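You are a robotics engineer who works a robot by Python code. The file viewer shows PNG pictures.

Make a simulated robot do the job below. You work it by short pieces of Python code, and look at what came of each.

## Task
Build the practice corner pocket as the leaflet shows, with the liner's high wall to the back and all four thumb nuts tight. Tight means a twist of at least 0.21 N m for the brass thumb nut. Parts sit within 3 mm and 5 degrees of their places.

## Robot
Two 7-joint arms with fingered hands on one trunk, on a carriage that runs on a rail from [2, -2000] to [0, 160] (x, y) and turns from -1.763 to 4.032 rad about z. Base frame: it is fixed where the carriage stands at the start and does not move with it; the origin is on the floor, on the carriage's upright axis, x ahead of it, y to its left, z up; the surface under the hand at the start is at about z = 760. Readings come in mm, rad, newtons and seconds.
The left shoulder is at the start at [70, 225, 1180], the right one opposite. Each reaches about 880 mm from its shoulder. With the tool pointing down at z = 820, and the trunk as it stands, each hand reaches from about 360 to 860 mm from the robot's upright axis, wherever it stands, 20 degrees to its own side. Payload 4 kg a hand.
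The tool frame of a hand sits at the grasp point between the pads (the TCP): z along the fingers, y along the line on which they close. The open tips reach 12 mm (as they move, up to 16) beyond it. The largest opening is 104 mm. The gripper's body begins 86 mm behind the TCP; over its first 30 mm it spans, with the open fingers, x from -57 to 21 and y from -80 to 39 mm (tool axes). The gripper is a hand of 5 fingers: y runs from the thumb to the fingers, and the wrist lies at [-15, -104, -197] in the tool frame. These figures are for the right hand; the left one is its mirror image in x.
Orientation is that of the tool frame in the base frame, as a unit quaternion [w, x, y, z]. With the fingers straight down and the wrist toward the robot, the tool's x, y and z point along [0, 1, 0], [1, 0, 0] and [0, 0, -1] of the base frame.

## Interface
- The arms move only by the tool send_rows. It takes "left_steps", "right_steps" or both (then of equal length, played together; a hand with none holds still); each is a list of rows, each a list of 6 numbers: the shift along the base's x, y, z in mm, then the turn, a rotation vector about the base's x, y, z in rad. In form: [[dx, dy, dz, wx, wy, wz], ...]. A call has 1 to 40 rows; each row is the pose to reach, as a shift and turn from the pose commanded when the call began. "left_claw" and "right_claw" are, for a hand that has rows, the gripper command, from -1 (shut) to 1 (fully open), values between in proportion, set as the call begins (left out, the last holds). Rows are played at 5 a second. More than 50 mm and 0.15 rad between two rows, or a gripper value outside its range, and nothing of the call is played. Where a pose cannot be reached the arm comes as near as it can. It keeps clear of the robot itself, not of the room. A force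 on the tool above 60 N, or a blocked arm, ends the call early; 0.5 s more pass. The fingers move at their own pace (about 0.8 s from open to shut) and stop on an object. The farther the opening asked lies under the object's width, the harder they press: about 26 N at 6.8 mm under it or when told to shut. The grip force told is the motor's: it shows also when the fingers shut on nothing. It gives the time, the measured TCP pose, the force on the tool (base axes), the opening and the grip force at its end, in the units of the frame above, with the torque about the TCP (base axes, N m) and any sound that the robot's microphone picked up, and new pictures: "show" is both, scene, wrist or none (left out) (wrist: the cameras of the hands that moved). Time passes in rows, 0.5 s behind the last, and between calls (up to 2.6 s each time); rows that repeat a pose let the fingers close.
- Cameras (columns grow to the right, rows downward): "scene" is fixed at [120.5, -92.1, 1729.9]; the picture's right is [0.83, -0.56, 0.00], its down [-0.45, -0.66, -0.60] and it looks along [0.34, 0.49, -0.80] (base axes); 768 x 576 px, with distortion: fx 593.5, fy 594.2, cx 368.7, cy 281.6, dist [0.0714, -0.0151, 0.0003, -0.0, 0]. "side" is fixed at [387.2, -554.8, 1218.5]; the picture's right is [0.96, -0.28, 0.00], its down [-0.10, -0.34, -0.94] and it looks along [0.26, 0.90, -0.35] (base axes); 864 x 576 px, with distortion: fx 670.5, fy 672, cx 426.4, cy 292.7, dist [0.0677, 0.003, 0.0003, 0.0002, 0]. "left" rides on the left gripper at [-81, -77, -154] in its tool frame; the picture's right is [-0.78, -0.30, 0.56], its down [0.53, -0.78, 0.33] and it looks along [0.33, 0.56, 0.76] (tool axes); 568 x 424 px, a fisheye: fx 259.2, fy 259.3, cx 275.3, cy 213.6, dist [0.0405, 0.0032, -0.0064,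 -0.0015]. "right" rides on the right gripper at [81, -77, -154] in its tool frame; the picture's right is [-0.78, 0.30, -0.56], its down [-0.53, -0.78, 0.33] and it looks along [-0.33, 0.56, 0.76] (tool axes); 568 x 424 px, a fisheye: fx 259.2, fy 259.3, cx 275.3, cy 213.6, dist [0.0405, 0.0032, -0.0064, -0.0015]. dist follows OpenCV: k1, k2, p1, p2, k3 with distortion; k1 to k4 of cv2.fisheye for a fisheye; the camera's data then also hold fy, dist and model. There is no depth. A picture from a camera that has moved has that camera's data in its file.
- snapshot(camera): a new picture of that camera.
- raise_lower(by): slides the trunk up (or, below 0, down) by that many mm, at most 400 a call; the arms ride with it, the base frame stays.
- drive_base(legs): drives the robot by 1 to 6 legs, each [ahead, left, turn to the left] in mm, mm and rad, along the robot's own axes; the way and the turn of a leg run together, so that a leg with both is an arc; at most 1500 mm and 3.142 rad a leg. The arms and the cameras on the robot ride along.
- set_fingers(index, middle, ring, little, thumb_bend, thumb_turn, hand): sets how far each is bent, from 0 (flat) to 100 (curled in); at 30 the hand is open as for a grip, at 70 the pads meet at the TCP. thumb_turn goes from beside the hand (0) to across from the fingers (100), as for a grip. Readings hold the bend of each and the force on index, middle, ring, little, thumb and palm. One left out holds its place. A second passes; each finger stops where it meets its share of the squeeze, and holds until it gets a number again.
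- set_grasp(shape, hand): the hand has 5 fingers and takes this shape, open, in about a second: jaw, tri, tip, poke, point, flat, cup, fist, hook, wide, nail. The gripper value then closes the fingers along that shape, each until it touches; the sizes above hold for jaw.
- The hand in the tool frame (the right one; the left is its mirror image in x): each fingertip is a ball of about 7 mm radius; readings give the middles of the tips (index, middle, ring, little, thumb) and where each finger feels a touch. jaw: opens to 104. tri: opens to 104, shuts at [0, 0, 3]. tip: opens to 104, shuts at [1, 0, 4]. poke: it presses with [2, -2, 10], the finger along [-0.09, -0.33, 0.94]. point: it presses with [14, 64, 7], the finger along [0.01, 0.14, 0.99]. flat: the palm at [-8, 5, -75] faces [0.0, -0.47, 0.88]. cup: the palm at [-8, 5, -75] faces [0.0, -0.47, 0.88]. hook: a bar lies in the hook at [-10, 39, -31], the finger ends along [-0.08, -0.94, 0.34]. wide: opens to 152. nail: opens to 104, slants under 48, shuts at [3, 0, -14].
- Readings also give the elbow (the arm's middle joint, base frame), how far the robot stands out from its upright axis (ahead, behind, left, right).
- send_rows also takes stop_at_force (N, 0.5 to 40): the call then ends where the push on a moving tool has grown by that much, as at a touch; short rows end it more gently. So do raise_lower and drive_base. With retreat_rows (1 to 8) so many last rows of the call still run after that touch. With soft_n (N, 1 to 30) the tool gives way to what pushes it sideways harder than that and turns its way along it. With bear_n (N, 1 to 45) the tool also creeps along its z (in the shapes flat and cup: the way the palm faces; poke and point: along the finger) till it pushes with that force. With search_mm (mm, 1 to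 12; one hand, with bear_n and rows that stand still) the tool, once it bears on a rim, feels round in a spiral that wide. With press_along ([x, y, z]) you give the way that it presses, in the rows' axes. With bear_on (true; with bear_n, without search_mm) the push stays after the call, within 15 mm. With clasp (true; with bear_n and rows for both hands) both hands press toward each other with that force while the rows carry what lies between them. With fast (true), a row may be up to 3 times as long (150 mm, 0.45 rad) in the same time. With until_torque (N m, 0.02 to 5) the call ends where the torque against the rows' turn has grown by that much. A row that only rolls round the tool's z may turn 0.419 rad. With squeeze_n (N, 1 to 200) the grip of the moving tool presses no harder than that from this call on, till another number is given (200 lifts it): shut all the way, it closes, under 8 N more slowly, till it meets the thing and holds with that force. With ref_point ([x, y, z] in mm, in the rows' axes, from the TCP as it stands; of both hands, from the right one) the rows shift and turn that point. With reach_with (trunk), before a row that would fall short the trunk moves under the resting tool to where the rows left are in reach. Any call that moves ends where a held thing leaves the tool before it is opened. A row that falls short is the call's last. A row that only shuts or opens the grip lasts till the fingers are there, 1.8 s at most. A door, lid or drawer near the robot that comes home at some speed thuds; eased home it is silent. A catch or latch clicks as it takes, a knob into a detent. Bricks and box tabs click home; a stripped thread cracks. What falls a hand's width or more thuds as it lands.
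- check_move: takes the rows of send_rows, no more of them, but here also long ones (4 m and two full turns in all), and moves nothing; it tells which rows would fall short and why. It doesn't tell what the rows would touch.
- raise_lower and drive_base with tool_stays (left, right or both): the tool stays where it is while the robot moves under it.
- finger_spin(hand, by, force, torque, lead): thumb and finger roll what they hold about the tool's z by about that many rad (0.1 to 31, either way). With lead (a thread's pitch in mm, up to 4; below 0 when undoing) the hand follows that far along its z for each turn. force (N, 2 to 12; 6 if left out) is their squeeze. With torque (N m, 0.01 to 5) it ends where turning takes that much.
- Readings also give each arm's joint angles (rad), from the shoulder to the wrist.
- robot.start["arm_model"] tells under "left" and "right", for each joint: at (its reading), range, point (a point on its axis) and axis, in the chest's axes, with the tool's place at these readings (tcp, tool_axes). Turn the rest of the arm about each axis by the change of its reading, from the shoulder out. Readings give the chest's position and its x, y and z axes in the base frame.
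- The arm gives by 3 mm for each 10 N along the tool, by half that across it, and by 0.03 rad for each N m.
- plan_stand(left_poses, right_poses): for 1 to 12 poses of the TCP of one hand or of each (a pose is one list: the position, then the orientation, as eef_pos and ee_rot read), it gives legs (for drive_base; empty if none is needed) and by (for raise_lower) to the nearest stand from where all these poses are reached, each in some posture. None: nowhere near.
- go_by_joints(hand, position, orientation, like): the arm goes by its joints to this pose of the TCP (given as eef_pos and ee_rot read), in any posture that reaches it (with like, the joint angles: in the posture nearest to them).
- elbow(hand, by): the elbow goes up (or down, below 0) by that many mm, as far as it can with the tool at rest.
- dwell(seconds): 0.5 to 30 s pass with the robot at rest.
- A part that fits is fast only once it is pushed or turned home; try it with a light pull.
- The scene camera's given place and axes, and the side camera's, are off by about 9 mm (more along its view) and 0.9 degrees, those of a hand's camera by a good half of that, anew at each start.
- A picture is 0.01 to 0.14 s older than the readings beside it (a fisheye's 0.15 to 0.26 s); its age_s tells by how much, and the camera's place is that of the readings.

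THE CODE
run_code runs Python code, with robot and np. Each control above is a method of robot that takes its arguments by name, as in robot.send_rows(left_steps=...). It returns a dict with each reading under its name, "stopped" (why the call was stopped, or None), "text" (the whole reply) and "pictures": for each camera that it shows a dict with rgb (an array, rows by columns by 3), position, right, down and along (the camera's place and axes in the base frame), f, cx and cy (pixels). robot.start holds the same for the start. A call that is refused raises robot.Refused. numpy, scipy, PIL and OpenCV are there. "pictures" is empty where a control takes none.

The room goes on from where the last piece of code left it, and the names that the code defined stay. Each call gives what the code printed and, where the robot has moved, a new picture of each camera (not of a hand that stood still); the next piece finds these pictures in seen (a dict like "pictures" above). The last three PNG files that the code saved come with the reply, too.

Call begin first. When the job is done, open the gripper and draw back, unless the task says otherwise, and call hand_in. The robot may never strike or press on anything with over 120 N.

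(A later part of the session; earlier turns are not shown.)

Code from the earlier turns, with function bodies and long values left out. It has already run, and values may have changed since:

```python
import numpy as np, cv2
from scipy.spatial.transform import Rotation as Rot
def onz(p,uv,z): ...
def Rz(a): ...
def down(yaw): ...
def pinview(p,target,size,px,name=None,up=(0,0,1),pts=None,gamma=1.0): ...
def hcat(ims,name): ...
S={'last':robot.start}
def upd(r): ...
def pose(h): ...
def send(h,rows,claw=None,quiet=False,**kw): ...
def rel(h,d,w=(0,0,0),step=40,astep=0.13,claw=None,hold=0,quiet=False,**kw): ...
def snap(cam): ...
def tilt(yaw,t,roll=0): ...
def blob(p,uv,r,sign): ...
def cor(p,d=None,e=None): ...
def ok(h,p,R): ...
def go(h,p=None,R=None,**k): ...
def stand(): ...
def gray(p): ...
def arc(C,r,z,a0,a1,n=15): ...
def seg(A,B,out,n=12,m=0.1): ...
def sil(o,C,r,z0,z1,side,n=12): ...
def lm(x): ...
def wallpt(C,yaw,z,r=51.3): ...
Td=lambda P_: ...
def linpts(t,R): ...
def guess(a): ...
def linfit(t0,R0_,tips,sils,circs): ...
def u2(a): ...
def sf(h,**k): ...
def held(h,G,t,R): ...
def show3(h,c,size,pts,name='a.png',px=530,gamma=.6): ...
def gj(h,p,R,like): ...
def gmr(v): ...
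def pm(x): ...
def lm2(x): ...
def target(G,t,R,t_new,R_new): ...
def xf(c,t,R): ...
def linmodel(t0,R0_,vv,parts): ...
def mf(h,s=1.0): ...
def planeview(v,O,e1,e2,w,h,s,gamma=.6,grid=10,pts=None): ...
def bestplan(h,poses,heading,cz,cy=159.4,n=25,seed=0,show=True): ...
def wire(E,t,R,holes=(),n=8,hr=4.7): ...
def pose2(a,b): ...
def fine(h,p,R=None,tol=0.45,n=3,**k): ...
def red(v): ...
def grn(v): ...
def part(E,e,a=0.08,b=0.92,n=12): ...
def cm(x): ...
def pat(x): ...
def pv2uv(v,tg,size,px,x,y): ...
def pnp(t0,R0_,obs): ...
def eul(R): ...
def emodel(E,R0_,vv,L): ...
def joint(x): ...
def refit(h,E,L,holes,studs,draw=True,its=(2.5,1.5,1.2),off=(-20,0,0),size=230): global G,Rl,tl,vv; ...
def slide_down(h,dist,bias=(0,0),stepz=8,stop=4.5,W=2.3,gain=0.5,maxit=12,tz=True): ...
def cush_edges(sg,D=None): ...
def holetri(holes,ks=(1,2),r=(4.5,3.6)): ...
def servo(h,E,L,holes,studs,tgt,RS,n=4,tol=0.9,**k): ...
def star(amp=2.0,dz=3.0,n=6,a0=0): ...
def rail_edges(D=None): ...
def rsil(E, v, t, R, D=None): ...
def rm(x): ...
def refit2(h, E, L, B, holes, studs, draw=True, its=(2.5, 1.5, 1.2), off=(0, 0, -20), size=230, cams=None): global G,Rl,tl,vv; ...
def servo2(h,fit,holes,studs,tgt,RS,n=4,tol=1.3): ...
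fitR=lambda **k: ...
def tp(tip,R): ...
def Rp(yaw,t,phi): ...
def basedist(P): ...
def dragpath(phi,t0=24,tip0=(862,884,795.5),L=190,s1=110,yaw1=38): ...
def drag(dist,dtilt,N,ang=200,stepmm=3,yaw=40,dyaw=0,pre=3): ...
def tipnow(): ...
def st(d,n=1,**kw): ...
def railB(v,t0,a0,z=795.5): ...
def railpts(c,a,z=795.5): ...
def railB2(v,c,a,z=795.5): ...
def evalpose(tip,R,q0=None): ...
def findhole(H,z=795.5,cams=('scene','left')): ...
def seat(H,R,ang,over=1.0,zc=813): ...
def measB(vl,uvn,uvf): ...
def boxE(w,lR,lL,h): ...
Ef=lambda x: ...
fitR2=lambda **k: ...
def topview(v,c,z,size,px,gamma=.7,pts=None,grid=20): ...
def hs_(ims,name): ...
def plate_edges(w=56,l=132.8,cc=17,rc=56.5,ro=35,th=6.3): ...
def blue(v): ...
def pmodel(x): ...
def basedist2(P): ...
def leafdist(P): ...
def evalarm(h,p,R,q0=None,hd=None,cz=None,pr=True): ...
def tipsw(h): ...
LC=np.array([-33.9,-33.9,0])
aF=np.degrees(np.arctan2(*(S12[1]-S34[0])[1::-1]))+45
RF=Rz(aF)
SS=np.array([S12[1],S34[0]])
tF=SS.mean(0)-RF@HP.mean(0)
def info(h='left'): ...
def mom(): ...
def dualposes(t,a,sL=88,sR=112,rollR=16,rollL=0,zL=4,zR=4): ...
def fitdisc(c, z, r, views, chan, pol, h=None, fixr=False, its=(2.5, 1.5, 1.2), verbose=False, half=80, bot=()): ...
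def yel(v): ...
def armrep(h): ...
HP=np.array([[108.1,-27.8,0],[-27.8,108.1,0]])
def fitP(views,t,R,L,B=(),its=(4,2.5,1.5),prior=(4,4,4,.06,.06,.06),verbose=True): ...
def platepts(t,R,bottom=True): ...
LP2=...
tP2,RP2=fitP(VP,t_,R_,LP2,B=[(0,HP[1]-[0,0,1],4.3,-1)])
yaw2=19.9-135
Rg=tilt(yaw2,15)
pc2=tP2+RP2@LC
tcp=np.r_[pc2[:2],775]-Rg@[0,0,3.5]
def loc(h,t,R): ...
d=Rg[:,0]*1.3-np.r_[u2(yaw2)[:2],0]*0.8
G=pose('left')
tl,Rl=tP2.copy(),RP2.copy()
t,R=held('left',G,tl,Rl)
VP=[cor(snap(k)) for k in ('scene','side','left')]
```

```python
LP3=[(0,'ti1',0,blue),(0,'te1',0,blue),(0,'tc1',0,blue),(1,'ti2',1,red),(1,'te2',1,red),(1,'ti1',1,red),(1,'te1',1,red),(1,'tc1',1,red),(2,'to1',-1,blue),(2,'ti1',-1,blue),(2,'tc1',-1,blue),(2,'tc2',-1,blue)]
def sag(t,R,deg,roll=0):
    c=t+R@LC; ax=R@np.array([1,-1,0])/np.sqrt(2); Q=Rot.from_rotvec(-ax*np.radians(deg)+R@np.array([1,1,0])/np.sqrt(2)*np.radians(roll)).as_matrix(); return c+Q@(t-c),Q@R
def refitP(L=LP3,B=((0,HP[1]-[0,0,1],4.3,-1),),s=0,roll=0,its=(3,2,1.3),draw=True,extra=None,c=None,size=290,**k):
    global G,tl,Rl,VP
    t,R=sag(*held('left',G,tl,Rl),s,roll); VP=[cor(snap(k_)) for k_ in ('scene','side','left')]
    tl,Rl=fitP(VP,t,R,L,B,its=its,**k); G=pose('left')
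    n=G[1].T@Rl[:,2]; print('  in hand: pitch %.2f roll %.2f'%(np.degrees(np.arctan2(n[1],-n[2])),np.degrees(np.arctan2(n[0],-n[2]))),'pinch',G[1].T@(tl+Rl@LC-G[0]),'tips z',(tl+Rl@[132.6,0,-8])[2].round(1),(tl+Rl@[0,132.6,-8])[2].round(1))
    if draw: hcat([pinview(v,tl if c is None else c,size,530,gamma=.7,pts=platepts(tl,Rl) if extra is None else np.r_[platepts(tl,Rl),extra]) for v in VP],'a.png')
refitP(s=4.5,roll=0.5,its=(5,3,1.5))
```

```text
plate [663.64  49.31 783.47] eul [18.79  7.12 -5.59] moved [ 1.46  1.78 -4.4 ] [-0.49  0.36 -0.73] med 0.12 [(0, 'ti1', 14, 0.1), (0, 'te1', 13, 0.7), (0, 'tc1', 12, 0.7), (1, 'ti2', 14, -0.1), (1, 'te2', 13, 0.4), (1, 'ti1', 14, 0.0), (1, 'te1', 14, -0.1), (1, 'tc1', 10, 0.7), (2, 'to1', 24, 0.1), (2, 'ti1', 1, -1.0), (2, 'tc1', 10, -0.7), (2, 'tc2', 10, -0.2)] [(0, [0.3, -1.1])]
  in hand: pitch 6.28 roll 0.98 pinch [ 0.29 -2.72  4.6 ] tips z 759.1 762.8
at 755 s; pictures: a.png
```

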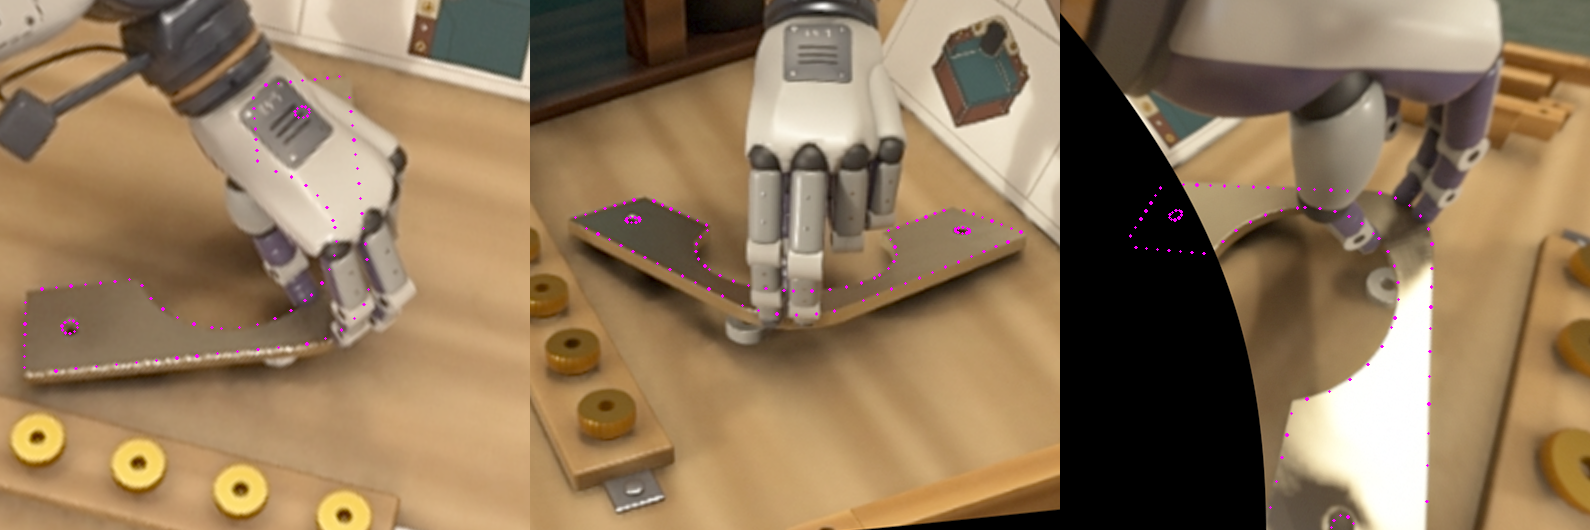

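```python
def pitchback(deg,dz=0):
    p,R=pose('left'); w=R[:,0]*np.radians(deg); 
    # sign: the plate's arms (tool -y side) must rise
    if np.cross(w,-R[:,1])[2]<0: w=-w
    if deg<0: w=-w
    n=int(np.ceil(max(abs(deg)/1.0,abs(dz)/2))); rows=[list(np.r_[0,0,dz*k/n,w*k/n]) for k in range(1,n+1)]
    return send('left',rows+[rows[-1]]*2,quiet=True)
for k in range(3):
    pitchback(3); mf('left',1.0); print('   w',S['last']['left_grip_width'],S['last']['left_finger forces'],'T tool',mom()); info(); refitP(s=1,verbose=False,its=(4,2.5,1.3))
```

```text
mean F [0.15, -0.05, -2.47] T [-0.17, 0.05, 0.04] p [642.2, 5.4, 796.6]
   w 17.4 [11.2, 10.4, 0.0, 0.0, 19.6, 0.0] T tool [-0.17  0.03 -0.03]
   tips [-9.1, 14.6, 4.5] [-0.9, -19.9, 2.9] touch [[-7.7, 12.2, 5.2], [6.0, 11.0, 7.1], [-1.3, -15.5, 3.2]]
  in hand: pitch 4.61 roll 3.18 pinch [-1.37 -1.4   4.73] tips z 759.7 771.2
  mean F [-0.08, 0.02, 0.03] T [0.01, -0.03, 0.01] p [641.9, 6.0, 797.4]
   w 0.0 [0.0, 0.0, 0.0, 0.1, 0.1, 0.1] T tool [ 0.02  0.02 -0.01]
   tips [-8.5, 1.6, 4.2] [0.6, -1.8, 1.7] touch []
  in hand: pitch -4.17 roll 0.14 pinch [-0.34 -1.94 -7.35] tips z 762.9 764.8
  mean F [-0.14, 0.01, -0.1] T [0.02, 0.03, 0.01] p [642.1, 6.2, 797.4]
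   w 0.0 [0.1, 0.0, 0.1, 0.0, 0.0, 0.0] T tool [ 0.01 -0.03 -0.01]
   tips [-8.7, -3.7, 0.8] [0.3, 10.5, -3.9] touch []
  in hand: pitch -13.83 roll -1.39 pinch [ -1.38  -5.27 -20.95] tips z 762.7 759.7
at 763 s; pictures: scene, left, side, a.png
```

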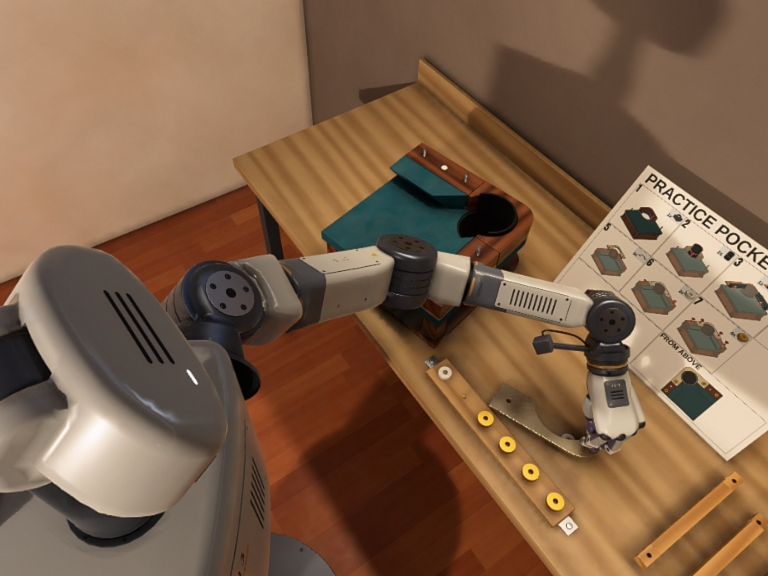

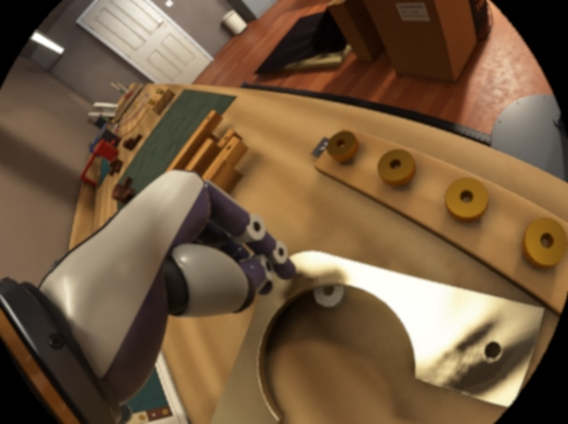

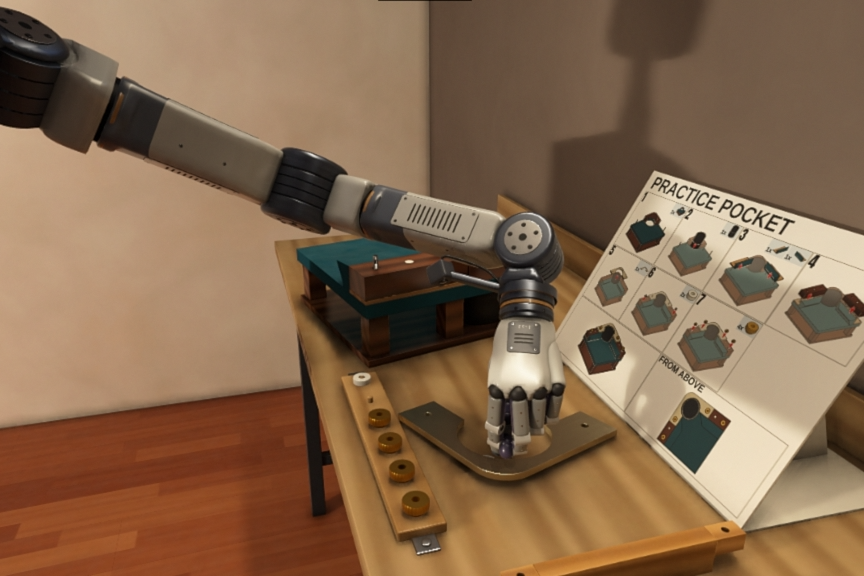

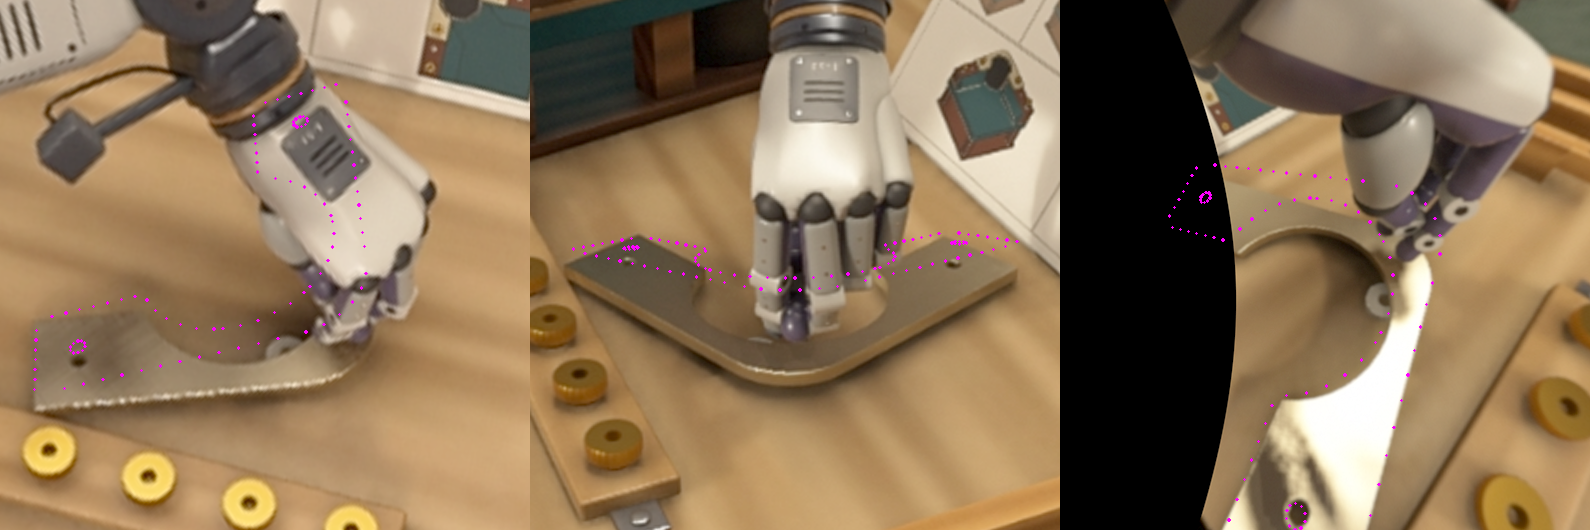

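```python
r=rel('left',[0,0,30],step=10,claw=0.3,quiet=True)
r=go('left',np.array([660,200,1000.]),down(-80),step=30,hold=2); armrep('left')
VP=[cor(snap(k)) for k in ('scene','side','left')]
hcat([pinview(v,np.array([680,70,770.]),290,530,gamma=.7,pts=platepts(tP2,RP2)) for v in VP],'a.png')
```

```text
t=766.7 left p=[659.3 199.4 999.3] yaw,ry,rx=[-80.02   0.13  -0.22] F=[0.4 0.1 0.2] T=[-0.01  0.01 -0.01] w=66.6 g=0.0 ff=[0.1, 0.0, 0.0, 0.1, 0.1, 0.1] stop=None
   > left joints allow a turn about the tool's z of: [2.443, -3.491]
   q [1.0, 1.285, -0.798, 1.651, 1.765, -1.246, -0.553] elbow [436.5, 529.5, 1131.8] arm-base 252 chest [   0.3  159.9 1175.4]
at 767 s; pictures: scene, left, side, a.png
```

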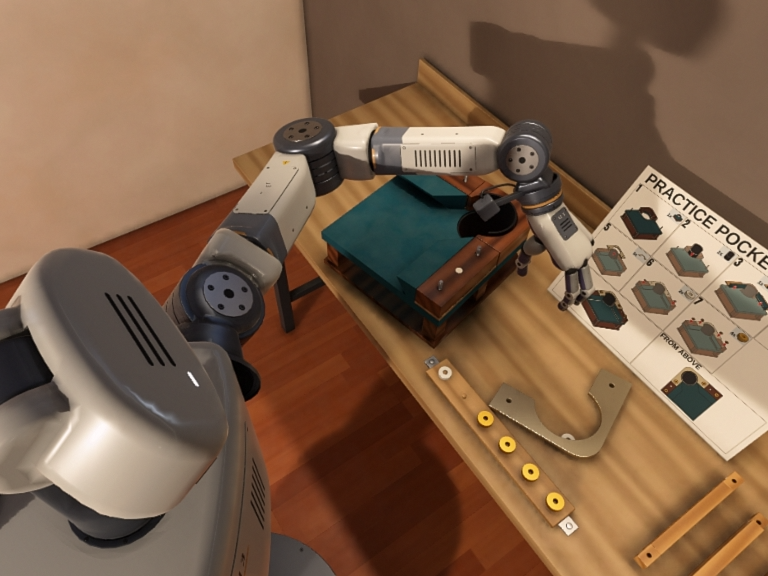

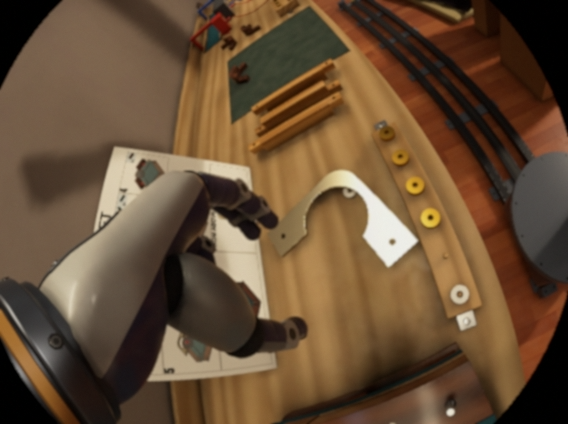

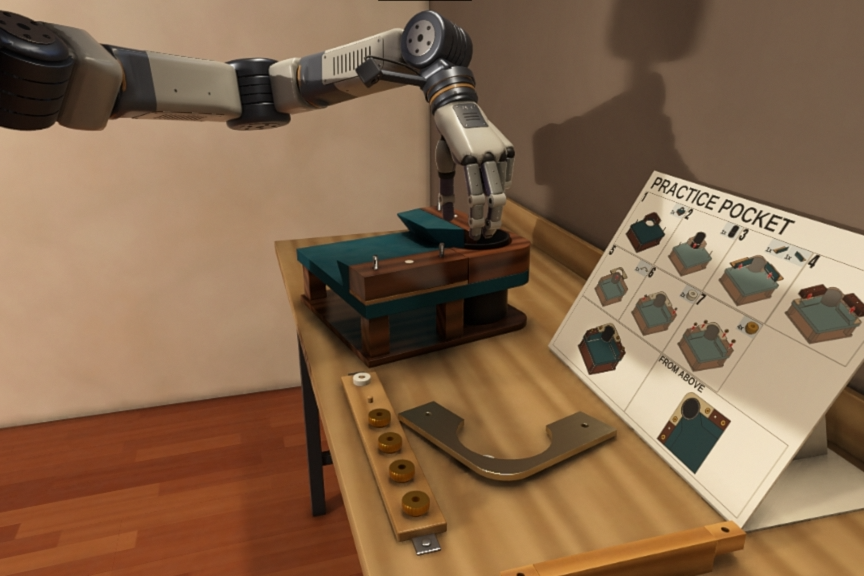

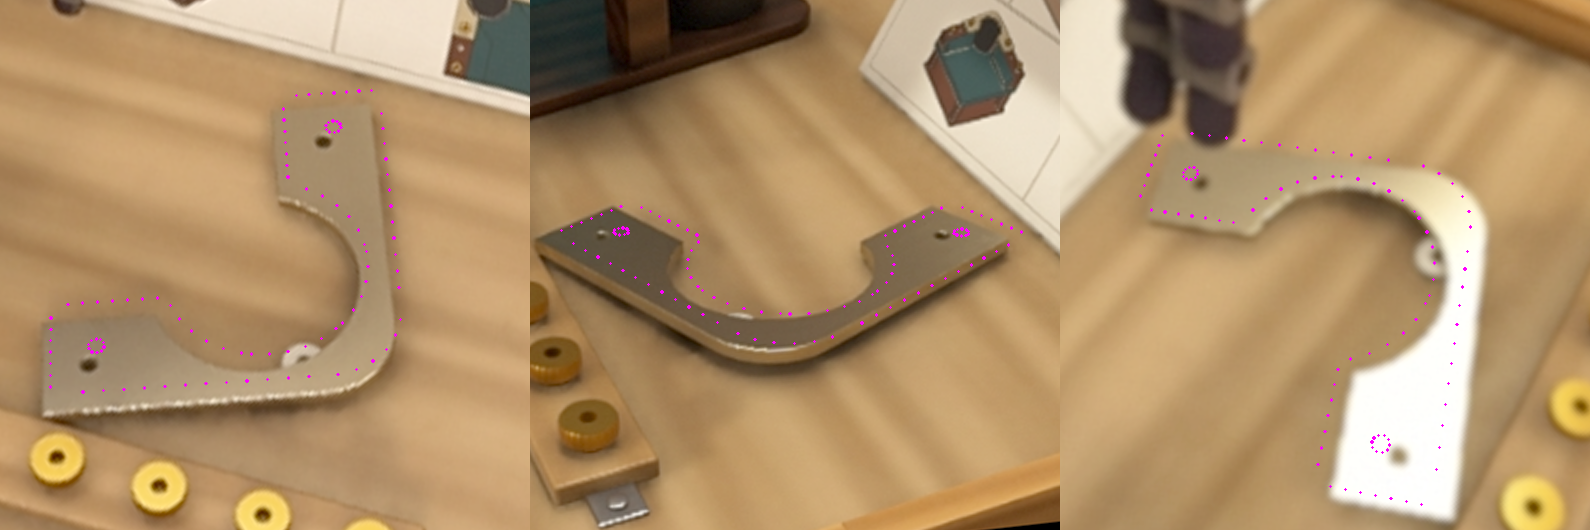

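```python
hh=[onz(VP[0],blob(VP[0],np.array(uv),4,-1),770) for uv in ([611.5,384.],[508.,401.])]; print(hh)
a_=np.degrees(np.arctan2(*(hh[0]-hh[1])[1::-1]))+45; ax=np.r_[u2(a_-45)[:2],0]; R_=Rot.from_rotvec(-ax*np.radians(4.)).as_matrix()@Rz(a_)
t_=(hh[0]+hh[1])/2-R_@HP.mean(0)+[0,0,1]
LP4=LP2+[(0,'ti2',0,blue),(0,'tc2',0,blue),(0,'to2',0,blue)]
tP3,RP3=fitP(VP,t_,R_,LP4,B=[(0,HP[1]-[0,0,1],4.3,-1),(0,HP[0]-[0,0,1],4.3,-1)])
print([(tP3+RP3@np.array(x))[2].round(1) for x in ([132.6,0,-8],[0,132.6,-8],[84,0,-8],[84,-56,-8],[0,114,-8],[-56,114,-8])])
aP3=eul(RP3)[0]
def dual(t,a,sL=84,sR=114,rollR=15,zL=0,zR=0):
    return dualposes(t,a,sL,sR,rollR,0,zL,zR)
def spheres(h,p,R,L):
    m=np.array([1,1,1.]) if h=='right' else np.array([-1,1,1.])
    S_=[([0,-35,-10],12),([0,-45,-50],18),([5,40,-15],12),([5,45,-50],13),([-25,30,-40],22),([-40,25,-70],20),([0,20,-90],24),([-35,15,-95],24),([-15,-25,-110],38),([-15,-60,-150],40),([-15,-104,-197],52),([81,-77,-154],24),([40,-77,-154],10)]
    P_=[p+R@(np.array(c)*m) for c,r in S_]; r_=[r for c,r in S_]
    P_+=list(np.linspace(L[5],L[3],8)[1:])+list(np.linspace(L[3],L[1],6)[1:]); r_+=[45]*6+[58]+[52]*5
    return np.array(P_),np.array(r_)
def evaldual(t,a,hd,cz,qL,qR,pr=True,**k):
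    (pL,RL),(pR,RR)=dual(t,a,**k)
    qL,eL,LL=evalarm('left',pL,RL,qL,hd,cz,False); qR,eR,LR=evalarm('right',pR,RR,qR,hd,cz,False)
    A,ra=spheres('left',pL,RL,LL); B,rb=spheres('right',pR,RR,LR)
    D=np.linalg.norm(A[:,None]-B[None],axis=2)-ra[:,None]-rb[None]; i,j=np.unravel_index(D.argmin(),D.shape)
    if pr: print('hd %.2f a %.0f'%(hd,a),'err %.0f %.0f'%(eL,eR),'L',qL.round(2),'R',qR.round(2),'gap %.0f (%d,%d)'%(D.min(),i,j),'base %.0f %.0f'%((basedist2(A)-ra)[6:].min(),(basedist2(B)-rb)[6:].min()),'leaf %.0f'%(leafdist(A)-ra).min())
    return qL,qR
for hd_ in (-0.45,-0.3,-0.15):
    qL=np.array([0.9,0.8,-0.95,1.1,1.55,-0.95,-0.7]); qR=np.array([1.1,0.5,-1.0,1.3,1.2,-1.2,-0.5])
    evaldual(np.r_[tP3[:2],772],aP3,hd_,1130,qL,qR)
```

```text
[array([767.51,  62.28, 770.  ]), array([592.69, 141.16, 770.  ])]
plate [657.23  50.18 774.48] eul [20.5   2.79 -2.7 ] moved [ 0.42  0.09 -0.48] [ 0.13  0.01 -0.15] med 0.12 [(0, 'ti1', 14, 1.0), (0, 'te1', 14, 0.4), (0, 'tc1', 11, 0.5), (0, 'bo1', 23, 1.1), (1, 'ti2', 14, -0.3), (1, 'te2', 14, 0.2), (1, 'ti1', 14, -0.1), (1, 'te1', 14, 0.0), (1, 'tc2', 12, 0.2), (1, 'tc3', 12, -0.0), (2, 'to1', 24, -0.1), (2, 'te1', 14, -0.3), (2, 'ti1', 13, -1.0), (2, 'tr', 12, -0.3), (0, 'ti2', 13, 0.3), (0, 'tc2', 11, 0.1), (0, 'to2', 24, -0.0)] [(0, [0.0, -0.2]), (0, [0.3, 0.1])]
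[np.float64(760.0), np.float64(760.2), np.float64(762.4), np.float64(765.0), np.float64(761.1), np.float64(763.9)]
hd -0.45 a 21 err 0 0 L [ 1.08  0.53 -1.03  0.91  1.42 -0.96 -0.61] R [ 0.96 -0.3  -1.3   1.1   0.32 -1.19  0.46] gap 31 (11,7) base 39 78 leaf 32
hd -0.30 a 21 err 0 0 L [ 1.18  0.23 -1.06  0.6   1.45 -0.97 -0.77] R [ 0.92 -0.12 -1.23  1.28  0.28 -1.29  0.52] gap 31 (11,7) base 55 78 leaf 32
hd -0.15 a 21 err 10 0 L [ 1.3  -0.13 -1.09  0.12  1.59 -0.94 -1.06] R [ 0.88  0.06 -1.16  1.44  0.25 -1.37  0.56] gap 10 (16,10) base 92 78 leaf 32
at 767 s; pictures: none, as the robot has not moved
```

```python
H0,H1=-0.36,0.11; CZ=1125
qL=np.array([1.1,0.4,-1.05,0.75,1.45,-0.95,-0.7]); qR=np.array([0.93,-0.18,-1.25,1.2,0.3,-1.25,0.5])
for z in (772,870,960): qL,qR=evaldual(np.r_[tP3[:2],z],aP3,H0,CZ,qL,qR)
C0=np.array([0,159.4,0]); dh=np.degrees(H1-H0); t0=Rz(dh)@(np.r_[tP3[:2],960]-C0)+C0; a0=aP3+dh; print(t0,a0)
for f in np.linspace(0,1,6): qL,qR=evaldual(t0+(np.r_[tF[:2],960]-t0)*f,a0+(aF-a0)*f,H1,CZ,qL,qR)
qL,qR=evaldual(np.r_[tF[:2],909],aF,H1,CZ,qL,qR)
print(S['last']['right_joint angles'],pose('right')[0],stand())
```

```text
hd -0.36 a 21 err 0 0 L [ 1.14  0.37 -1.06  0.76  1.44 -0.97 -0.68] R [ 0.94 -0.19 -1.25  1.22  0.3  -1.26  0.49] gap 31 (11,7) base 43 78 leaf 32
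hd -0.36 a 21 err 0 0 L [ 1.27  0.43 -1.06  0.91  1.43 -1.12 -0.54] R [ 1.07 -0.21 -1.16  1.33  0.4  -1.45  0.45] gap 31 (11,7) base 91 114 leaf 76
hd -0.36 a 21 err 0 0 L [ 1.4   0.44 -1.04  0.92  1.45 -1.25 -0.47] R [ 1.21 -0.25 -1.05  1.34  0.48 -1.6   0.42] gap 31 (11,7) base 128 170 leaf 115
[635.43 359.67 960.  ] 47.429494374304404
hd 0.11 a 47 err 0 0 L [ 1.4   0.44 -1.04  0.92  1.45 -1.25 -0.47] R [ 1.21 -0.25 -1.05  1.34  0.48 -1.6   0.42] gap 31 (11,7) base 117 123 leaf 140
hd 0.11 a 58 err 0 0 L [ 1.42  0.43 -1.06  0.87  1.37 -1.2  -0.32] R [ 1.21 -0.18 -1.01  1.34  0.6  -1.49  0.19] gap 31 (11,7) base 121 120 leaf 123
hd 0.11 a 69 err 0 0 L [ 1.45  0.42 -1.09  0.81  1.28 -1.15 -0.16] R [ 1.22 -0.13 -0.96  1.29  0.74 -1.39 -0.07] gap 31 (11,7) base 119 118 leaf 109
hd 0.11 a 80 err 0 0 L [ 1.47  0.39 -1.13  0.74  1.19 -1.12  0.02] R [ 1.24 -0.1  -0.9   1.17  0.9  -1.33 -0.38] gap 31 (11,7) base 113 114 leaf 93
hd 0.11 a 91 err 0 0 L [ 1.5   0.35 -1.16  0.65  1.11 -1.11  0.19] R [ 1.28 -0.12 -0.83  0.96  1.06 -1.31 -0.74] gap 31 (11,7) base 111 118 leaf 80
hd 0.11 a 102 err 0 0 L [ 1.53  0.28 -1.2   0.51  1.03 -1.1   0.35] R [ 1.41 -0.21 -0.74  0.55  1.2  -1.33 -1.19] gap 31 (11,7) base 110 108 leaf 69
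hd 0.11 a 102 err 0 0 L [ 1.45  0.28 -1.21  0.52  1.01 -1.02  0.37] R [ 1.32 -0.2  -0.76  0.56  1.19 -1.27 -1.23] gap 31 (11,7) base 61 60 leaf 46
Traceback (most recent call last):
  File "code157", line 8, in <module>
    print(S['last']['right_joint angles'],pose('right')[0],stand())
                                          ~~~~^^^^^^^^^
TypeError: 'numpy.ndarray' object is not callable
at 767 s; pictures: none, as the robot has not moved
```

```python
import re,ast
for f in ('lib.py','lib2.py','lib3.py','lib4.py','lib5.py'):
    src=open(f).read()
    for node in ast.parse(src).body:
        if isinstance(node,ast.FunctionDef) and not callable(globals().get(node.name)):
            print('restoring',node.name); 
            if node.name=='qR': jR=qR.copy(); jL=qL.copy()
            exec(ast.get_source_segment(src,node),globals())
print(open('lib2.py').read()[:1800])
print(S['last']['right_joint angles'],pose('right')[0],stand())
```

```text
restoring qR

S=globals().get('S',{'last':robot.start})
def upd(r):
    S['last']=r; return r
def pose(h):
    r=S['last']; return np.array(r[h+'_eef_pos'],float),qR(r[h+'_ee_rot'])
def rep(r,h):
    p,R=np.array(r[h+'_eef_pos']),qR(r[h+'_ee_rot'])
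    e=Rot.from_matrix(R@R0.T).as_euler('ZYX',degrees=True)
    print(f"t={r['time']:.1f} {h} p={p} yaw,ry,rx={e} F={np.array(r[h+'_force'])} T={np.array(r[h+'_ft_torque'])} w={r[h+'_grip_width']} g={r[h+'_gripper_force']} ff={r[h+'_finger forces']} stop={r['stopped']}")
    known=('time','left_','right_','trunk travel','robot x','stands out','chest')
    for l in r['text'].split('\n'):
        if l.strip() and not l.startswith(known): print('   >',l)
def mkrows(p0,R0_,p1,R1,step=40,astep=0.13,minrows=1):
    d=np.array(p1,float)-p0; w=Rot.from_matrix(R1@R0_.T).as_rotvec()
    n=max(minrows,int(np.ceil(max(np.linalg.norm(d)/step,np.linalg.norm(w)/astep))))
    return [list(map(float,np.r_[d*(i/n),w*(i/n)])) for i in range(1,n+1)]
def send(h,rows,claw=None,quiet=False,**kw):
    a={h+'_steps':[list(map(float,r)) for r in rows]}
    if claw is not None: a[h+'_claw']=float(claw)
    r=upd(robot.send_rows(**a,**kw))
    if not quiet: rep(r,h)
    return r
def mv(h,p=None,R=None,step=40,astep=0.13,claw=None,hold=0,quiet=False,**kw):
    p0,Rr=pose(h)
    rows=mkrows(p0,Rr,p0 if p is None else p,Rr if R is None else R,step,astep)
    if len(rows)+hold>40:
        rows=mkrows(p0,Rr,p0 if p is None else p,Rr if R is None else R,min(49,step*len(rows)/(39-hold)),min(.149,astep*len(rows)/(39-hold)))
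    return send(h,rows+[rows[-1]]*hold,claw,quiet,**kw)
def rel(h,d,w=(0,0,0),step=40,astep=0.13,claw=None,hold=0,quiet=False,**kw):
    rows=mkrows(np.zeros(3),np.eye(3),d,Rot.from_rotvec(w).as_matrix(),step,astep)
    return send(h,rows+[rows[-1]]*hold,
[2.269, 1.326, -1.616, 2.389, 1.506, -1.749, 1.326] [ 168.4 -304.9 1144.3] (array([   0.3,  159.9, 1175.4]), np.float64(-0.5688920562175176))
at 767 s; pictures: none, as the robot has not moved
```

```python
r=rel('left',[0,0,70],step=30,quiet=True)
r=upd(robot.set_grasp(shape='jaw',hand='left'))
r=upd(robot.set_grasp(shape='tip',hand='right'))
c_,hd=stand(); r=upd(robot.drive_base(legs=[[0,0,H0-hd]])); print(r['stopped'],stand())
r=upd(robot.raise_lower(by=CZ-stand()[0][2])); print(stand(),pose('left')[0],pose('right')[0])
(pL,RL),(pR,RR)=dual(np.r_[tP3[:2],960],aP3)
r=go('left',pL,RL,step=30,claw=0.35,hold=1); armrep('left')
r=go('right',np.array([450,-100,1050.]),down(30),step=35,claw=0.35); armrep('right')
r=go('right',pR,RR,step=20,hold=2,stop_at_force=6); armrep('right'); print(r['right_fingertips'])
```

```text
None (array([  -0.6,  157.8, 1179.5]), np.float64(-0.3614157951876613))
(array([  -0.4,  159.9, 1127.5]), np.float64(-0.36100625810009673)) [ 637.8  335.  1015.7] [ 260.9 -259.5 1091.2]
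t=775.1 left p=[745.8  53.6 961.1] yaw,ry,rx=[-69.38   0.04  -0.23] F=[ 0.5  1.3 -0.3] T=[-0.01  0.    0.  ] w=67.4 g=0.1 ff=[0.0, 0.0, 0.0, 0.0, 0.0, 0.1] stop=None
   > left joints allow a turn about the tool's z of: [0.349, -2.269]
   q [1.361, 0.419, -0.937, 0.927, 1.365, -1.292, -0.475] elbow [479.4, 349.6, 1072.4] arm-base 176 chest [  -0.   159.6 1127.5]
t=778.3 right p=[ 449.8 -101.4 1049.7] yaw,ry,rx=[29.9  -0.06 -0.1 ] F=[-1.  -0.8 -0.1] T=[ 0.    0.   -0.01] w=71.7 g=0.0 ff=[0.1, 0.1, 0.0, 0.0, 0.0, 0.1] stop=None
   > right joints allow a turn about the tool's z of: [3.142, -2.967]
   q [1.906, 0.803, -1.607, 1.932, 1.684, -1.054, 0.291] elbow [129.7, -376.7, 1205.5] arm-base 608 chest [   1.   157.8 1124.7]
t=790.8 right p=[589.7 148.4 958.7] yaw,ry,rx=[ 20.44   0.01 -14.69] F=[0.5 0.  0.3] T=[ 0.03  0.   -0.01] w=71.7 g=0.1 ff=[0.0, 0.0, 0.1, 0.1, 0.0, 0.1] stop=None
   > right joints allow a turn about the tool's z of: [0.698, -1.396]
   q [1.745, -0.138, -1.689, 1.344, 1.127, -1.183, 0.819] elbow [319.2, -129.8, 1180.9] arm-base 301 chest [   0.1  159.6 1125.2]
[[-0.4, 41.2, 3.3], [-9.5, -4.3, -46.7], [-24.7, -6.4, -54.8], [-37.1, -8.6, -61.9], [-0.1, -42.8, 3.2]]
at 791 s; pictures: scene, right, left, side
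```

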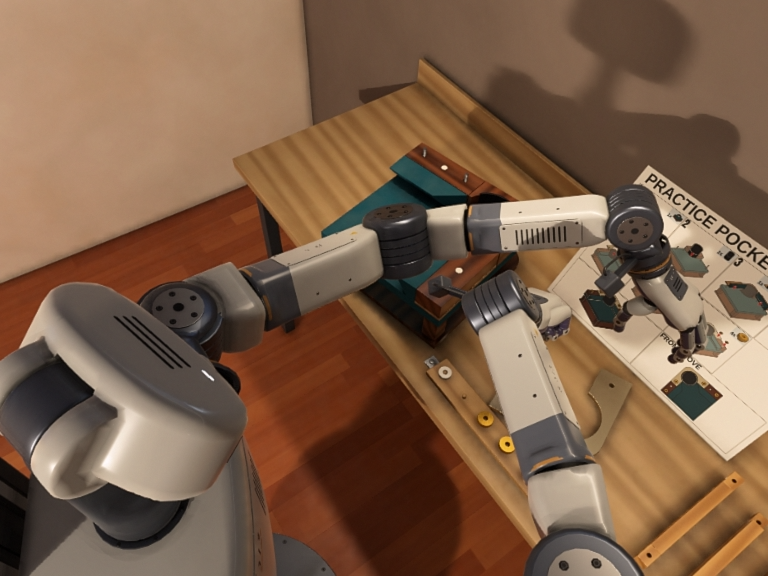

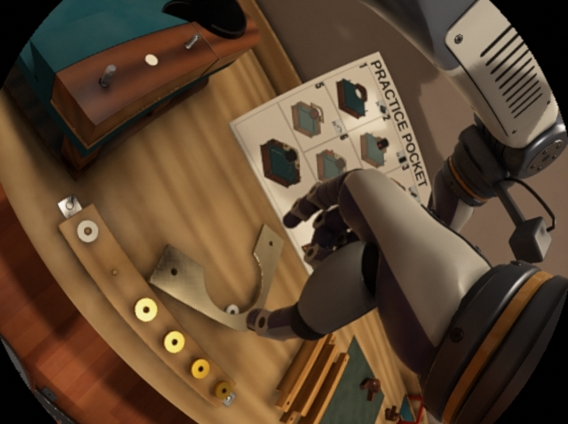

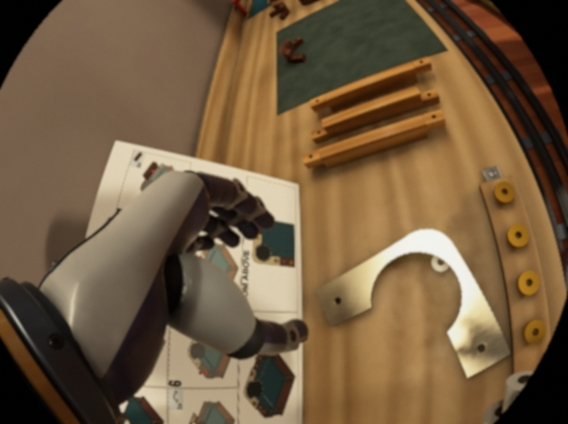

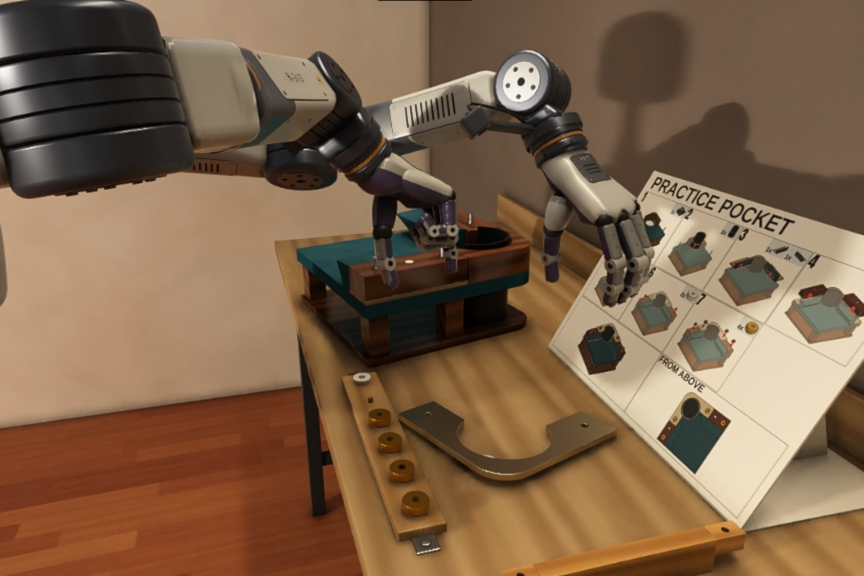

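```python
def relpose():
    pl,Rl_=pose('left'); pr,Rr_=pose('right'); return Rl_.T@(pr-pl),Rl_.T@Rr_
def both(d=(0,0,0),w=(0,0,0),c=None,step=8,astep=.025,hold=1,dl=(0,0,0),dr=(0,0,0),check=False,smooth=True,**kw):
    d=np.array(d,float); w=np.array(w,float); P_={h:pose(h)[0] for h in('left','right')}; c=(P_['left']+P_['right'])/2 if c is None else np.array(c,float)
    ex={'left':np.array(dl,float),'right':np.array(dr,float)}
    far=max(np.linalg.norm(Rot.from_rotvec(w).apply(p-c)+c+d+ex[h]-p) for h,p in P_.items())
    n=max(1,int(np.ceil(max(far/step,np.linalg.norm(w)/astep)))); n=min(n,40-hold)
    fs=np.arange(1,n+1)/n
    if smooth and n>=6: fs=fs-np.sin(2*np.pi*fs)/(2*np.pi)*0.6
    a={}
    for h,p in P_.items():
        rows=[list(map(float,np.r_[Rot.from_rotvec(w*f).apply(p-c)+c+(d+ex[h])*f-p,w*f])) for f in fs]; a[h+'_steps']=rows+[rows[-1]]*hold
    if check: return robot.check_move(**a)
    r=upd(robot.send_rows(**a,**kw)); 
    for l in r['text'].split('\n'):
        if l.strip() and not l.startswith(('time','left','right','trunk travel','robot x','stands out','chest')): print('   >',l)
    return r
def drep(tag=''):
    r=S['last']; d,Q=relpose()
    print(tag,'rel',(d-REL0[0]).round(1),np.degrees(Rot.from_matrix(Q@REL0[1].T).as_rotvec()).round(1),'FL',r.get('left_mean force',r['left_force']),'FR',r.get('right_mean force',r['right_force']),'w',r['left_grip_width'],r['right_grip_width'],'g',r['left_gripper_force'],r['right_gripper_force'],'q2,q4',[r[h+'_joint angles'][i] for h in('left','right') for i in(1,3)],'cz %.0f'%stand()[0][2])
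def frame_from_hands():
    pl,Rl_=pose('left'); pr,Rr_=pose('right'); e=pl-pr; a=np.degrees(np.arctan2(e[1],e[0])-np.arctan2(-27.8-114,84+27.8))
    return (pl+pr)/2-Rz(a)@np.array([(84-27.8)/2,(114-27.8)/2,0]),a
REL0=relpose(); print(frame_from_hands())
r=upd(robot.drive_base(legs=[[0,0,H1-stand()[1]]])); print(r['stopped'],stand()); drep('turned')
t0,a0=frame_from_hands(); print(t0,a0)
ck=both(np.r_[tF[:2]-t0[:2],0],[0,0,np.radians(aF-a0)],c=t0,check=True); print(ck['text'] if isinstance(ck,dict) else ck)
```

```text
(array([656.57,  50.79, 958.85]), np.float64(20.492379194515355))
None (array([  -0.3,  158.5, 1125.8]), np.float64(0.10569873015563483))
turned rel [-0.3  1.1  0.4] [-0.2 -0.2 -0. ] FL [0.1, -1.0, 0.5] FR [0.2, -0.1, 0.0] w 67.4 71.7 g 0.0 0.0 q2,q4 [0.428, 0.929, -0.138, 1.344] cz 1126
[635.14 356.63 959.8 ] 47.557794736377744
every row is in reach
left fingertips at the last pose, as now bent (base frame): [[833.0, 503.0, 957.0], [829.0, 519.0, 956.0], [827.0, 536.0, 960.0], [826.0, 551.0, 973.0], [749.0, 491.0, 957.0]]
right fingertips at the last pose, as now bent (base frame): [[668.0, 401.0, 956.0], [673.0, 355.0, 1008.0], [687.0, 355.0, 1019.0], [697.0, 356.0, 1029.0], [685.0, 318.0, 957.0]]
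at 793 s; pictures: scene, right, left, side
```

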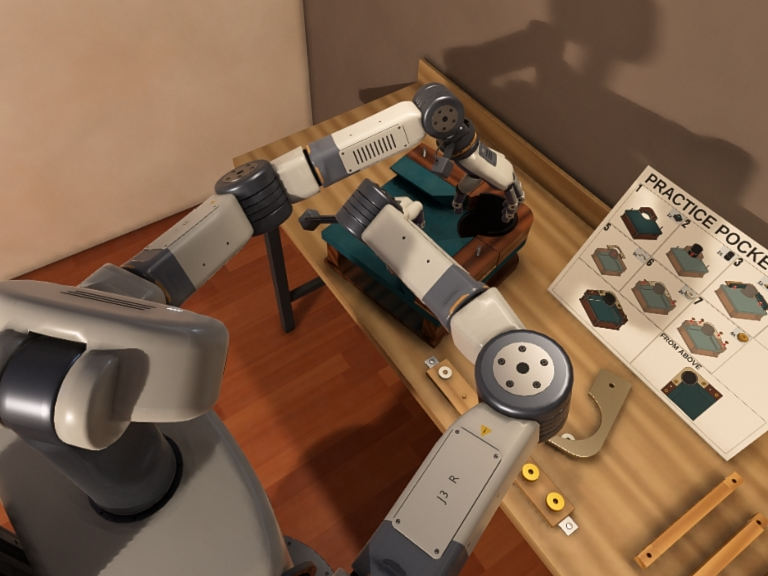

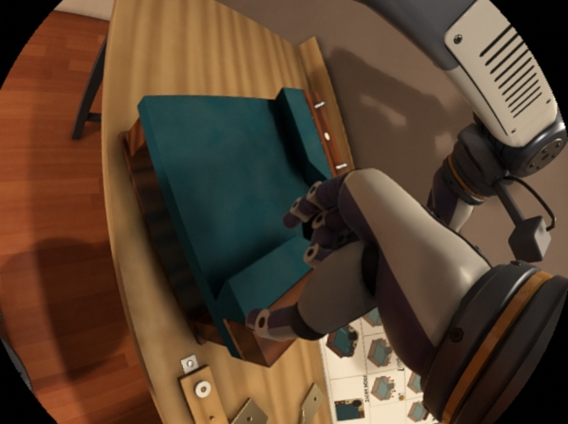

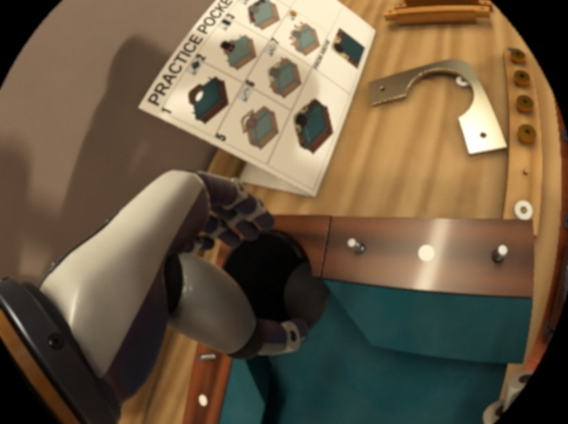

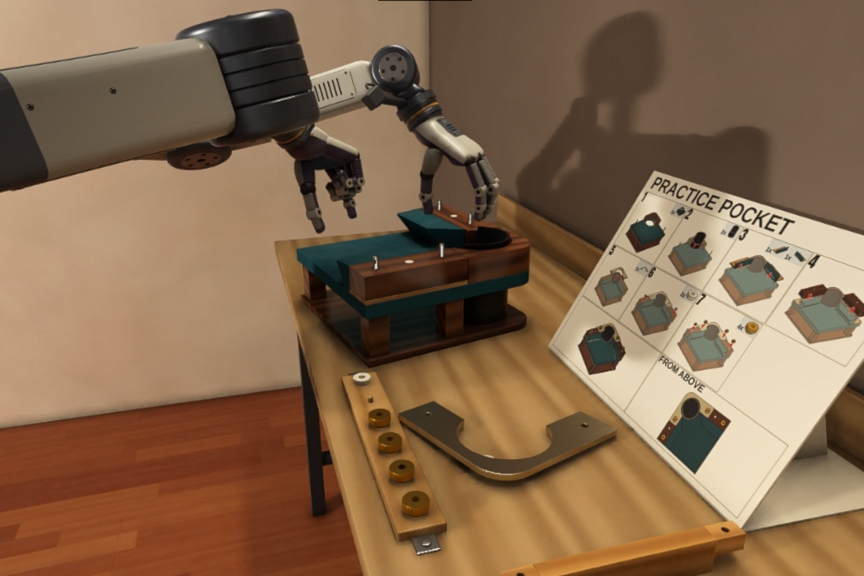

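```python
def dualto(t1,a1,parts=1,tag='',**k):
    t0,a0=frame_from_hands(); D=np.array(t1,float)-t0; A=np.radians(a1-a0)
    for i in range(parts):
        t,a=frame_from_hands(); r=both(D/parts,[0,0,A/parts],c=t,hold=2,**k); drep('%s%d'%(tag,i))
        if r['stopped']: print('STOPPED'); break
    return r
r=dualto(np.r_[tF[:2],960],aF,parts=5,step=8)
r=dualto(np.r_[tF[:2],932],aF,step=5); print(frame_from_hands(),tF,aF); armrep('left'); armrep('right')
vv=[cor(snap(k)) for k in ('scene','side','left','right')]
tt=np.r_[tF[:2],932]
hcat([pinview(v,tt+RF@[20,20,0],300,395,gamma=.7,pts=np.r_[platepts(tt,RF),SS]) for v in vv],'a.png')
```

```text
0 rel [ 1.6  0.8 -0. ] [-0.3 -0.1 -0.1] FL [-0.35, -0.18, 0.25] FR [-0.38, 0.08, -0.38] w 67.4 71.7 g 0.0 0.1 q2,q4 [0.424, 0.874, -0.056, 1.34] cz 1121
1 rel [0.4 0.4 0.4] [-0.2 -0.2 -0.2] FL [-0.13, -0.52, 0.0] FR [-0.22, 0.06, 0.04] w 67.4 71.7 g 0.0 0.1 q2,q4 [0.408, 0.81, 0.0, 1.281] cz 1121
2 rel [0.2 0.5 0.5] [-0.1  0.2  0.5] FL [0.12, 0.17, -0.17] FR [0.11, -0.43, 0.24] w 67.4 71.7 g 0.0 0.1 q2,q4 [0.386, 0.744, 0.028, 1.169] cz 1121
3 rel [-0.4  1.8  1. ] [-0.2  0.1 -0.5] FL [-0.22, 0.19, 0.39] FR [0.15, 0.1, -0.08] w 67.4 71.7 g 0.0 0.0 q2,q4 [0.347, 0.658, 0.0, 0.956] cz 1121
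4 rel [0.9 1.6 0.9] [ 0.1 -0.1  0.2] FL [-0.06, -0.12, -0.09] FR [-0.4, -0.38, -0.53] w 67.4 71.7 g 0.0 0.1 q2,q4 [0.281, 0.527, -0.133, 0.548] cz 1129
0 rel [ 0.7  3.4 -3.4] [ 0.1 -0.1  0.2] FL [-0.08, 0.14, 0.15] FR [0.14, 0.1, -0.11] w 67.4 71.7 g 0.1 0.1 q2,q4 [0.276, 0.522, -0.129, 0.541] cz 1133
(array([781.16, 410.52, 932.  ]), np.float64(102.64339616495037)) [781.25 410.46 909.  ] 102.37106047736081
   q [1.445, 0.276, -1.086, 0.522, 0.918, -1.065, 0.337] elbow [365.8, 500.4, 1104.5] arm-base 223 chest [   1.2  159.5 1133. ]
   q [1.503, -0.129, -1.37, 0.541, 1.826, -1.101, -1.204] elbow [417.0, 40.5, 1113.4] arm-base 233 chest [   1.2  159.5 1133. ]
at 805 s; pictures: scene, right, left, side, a.png
```

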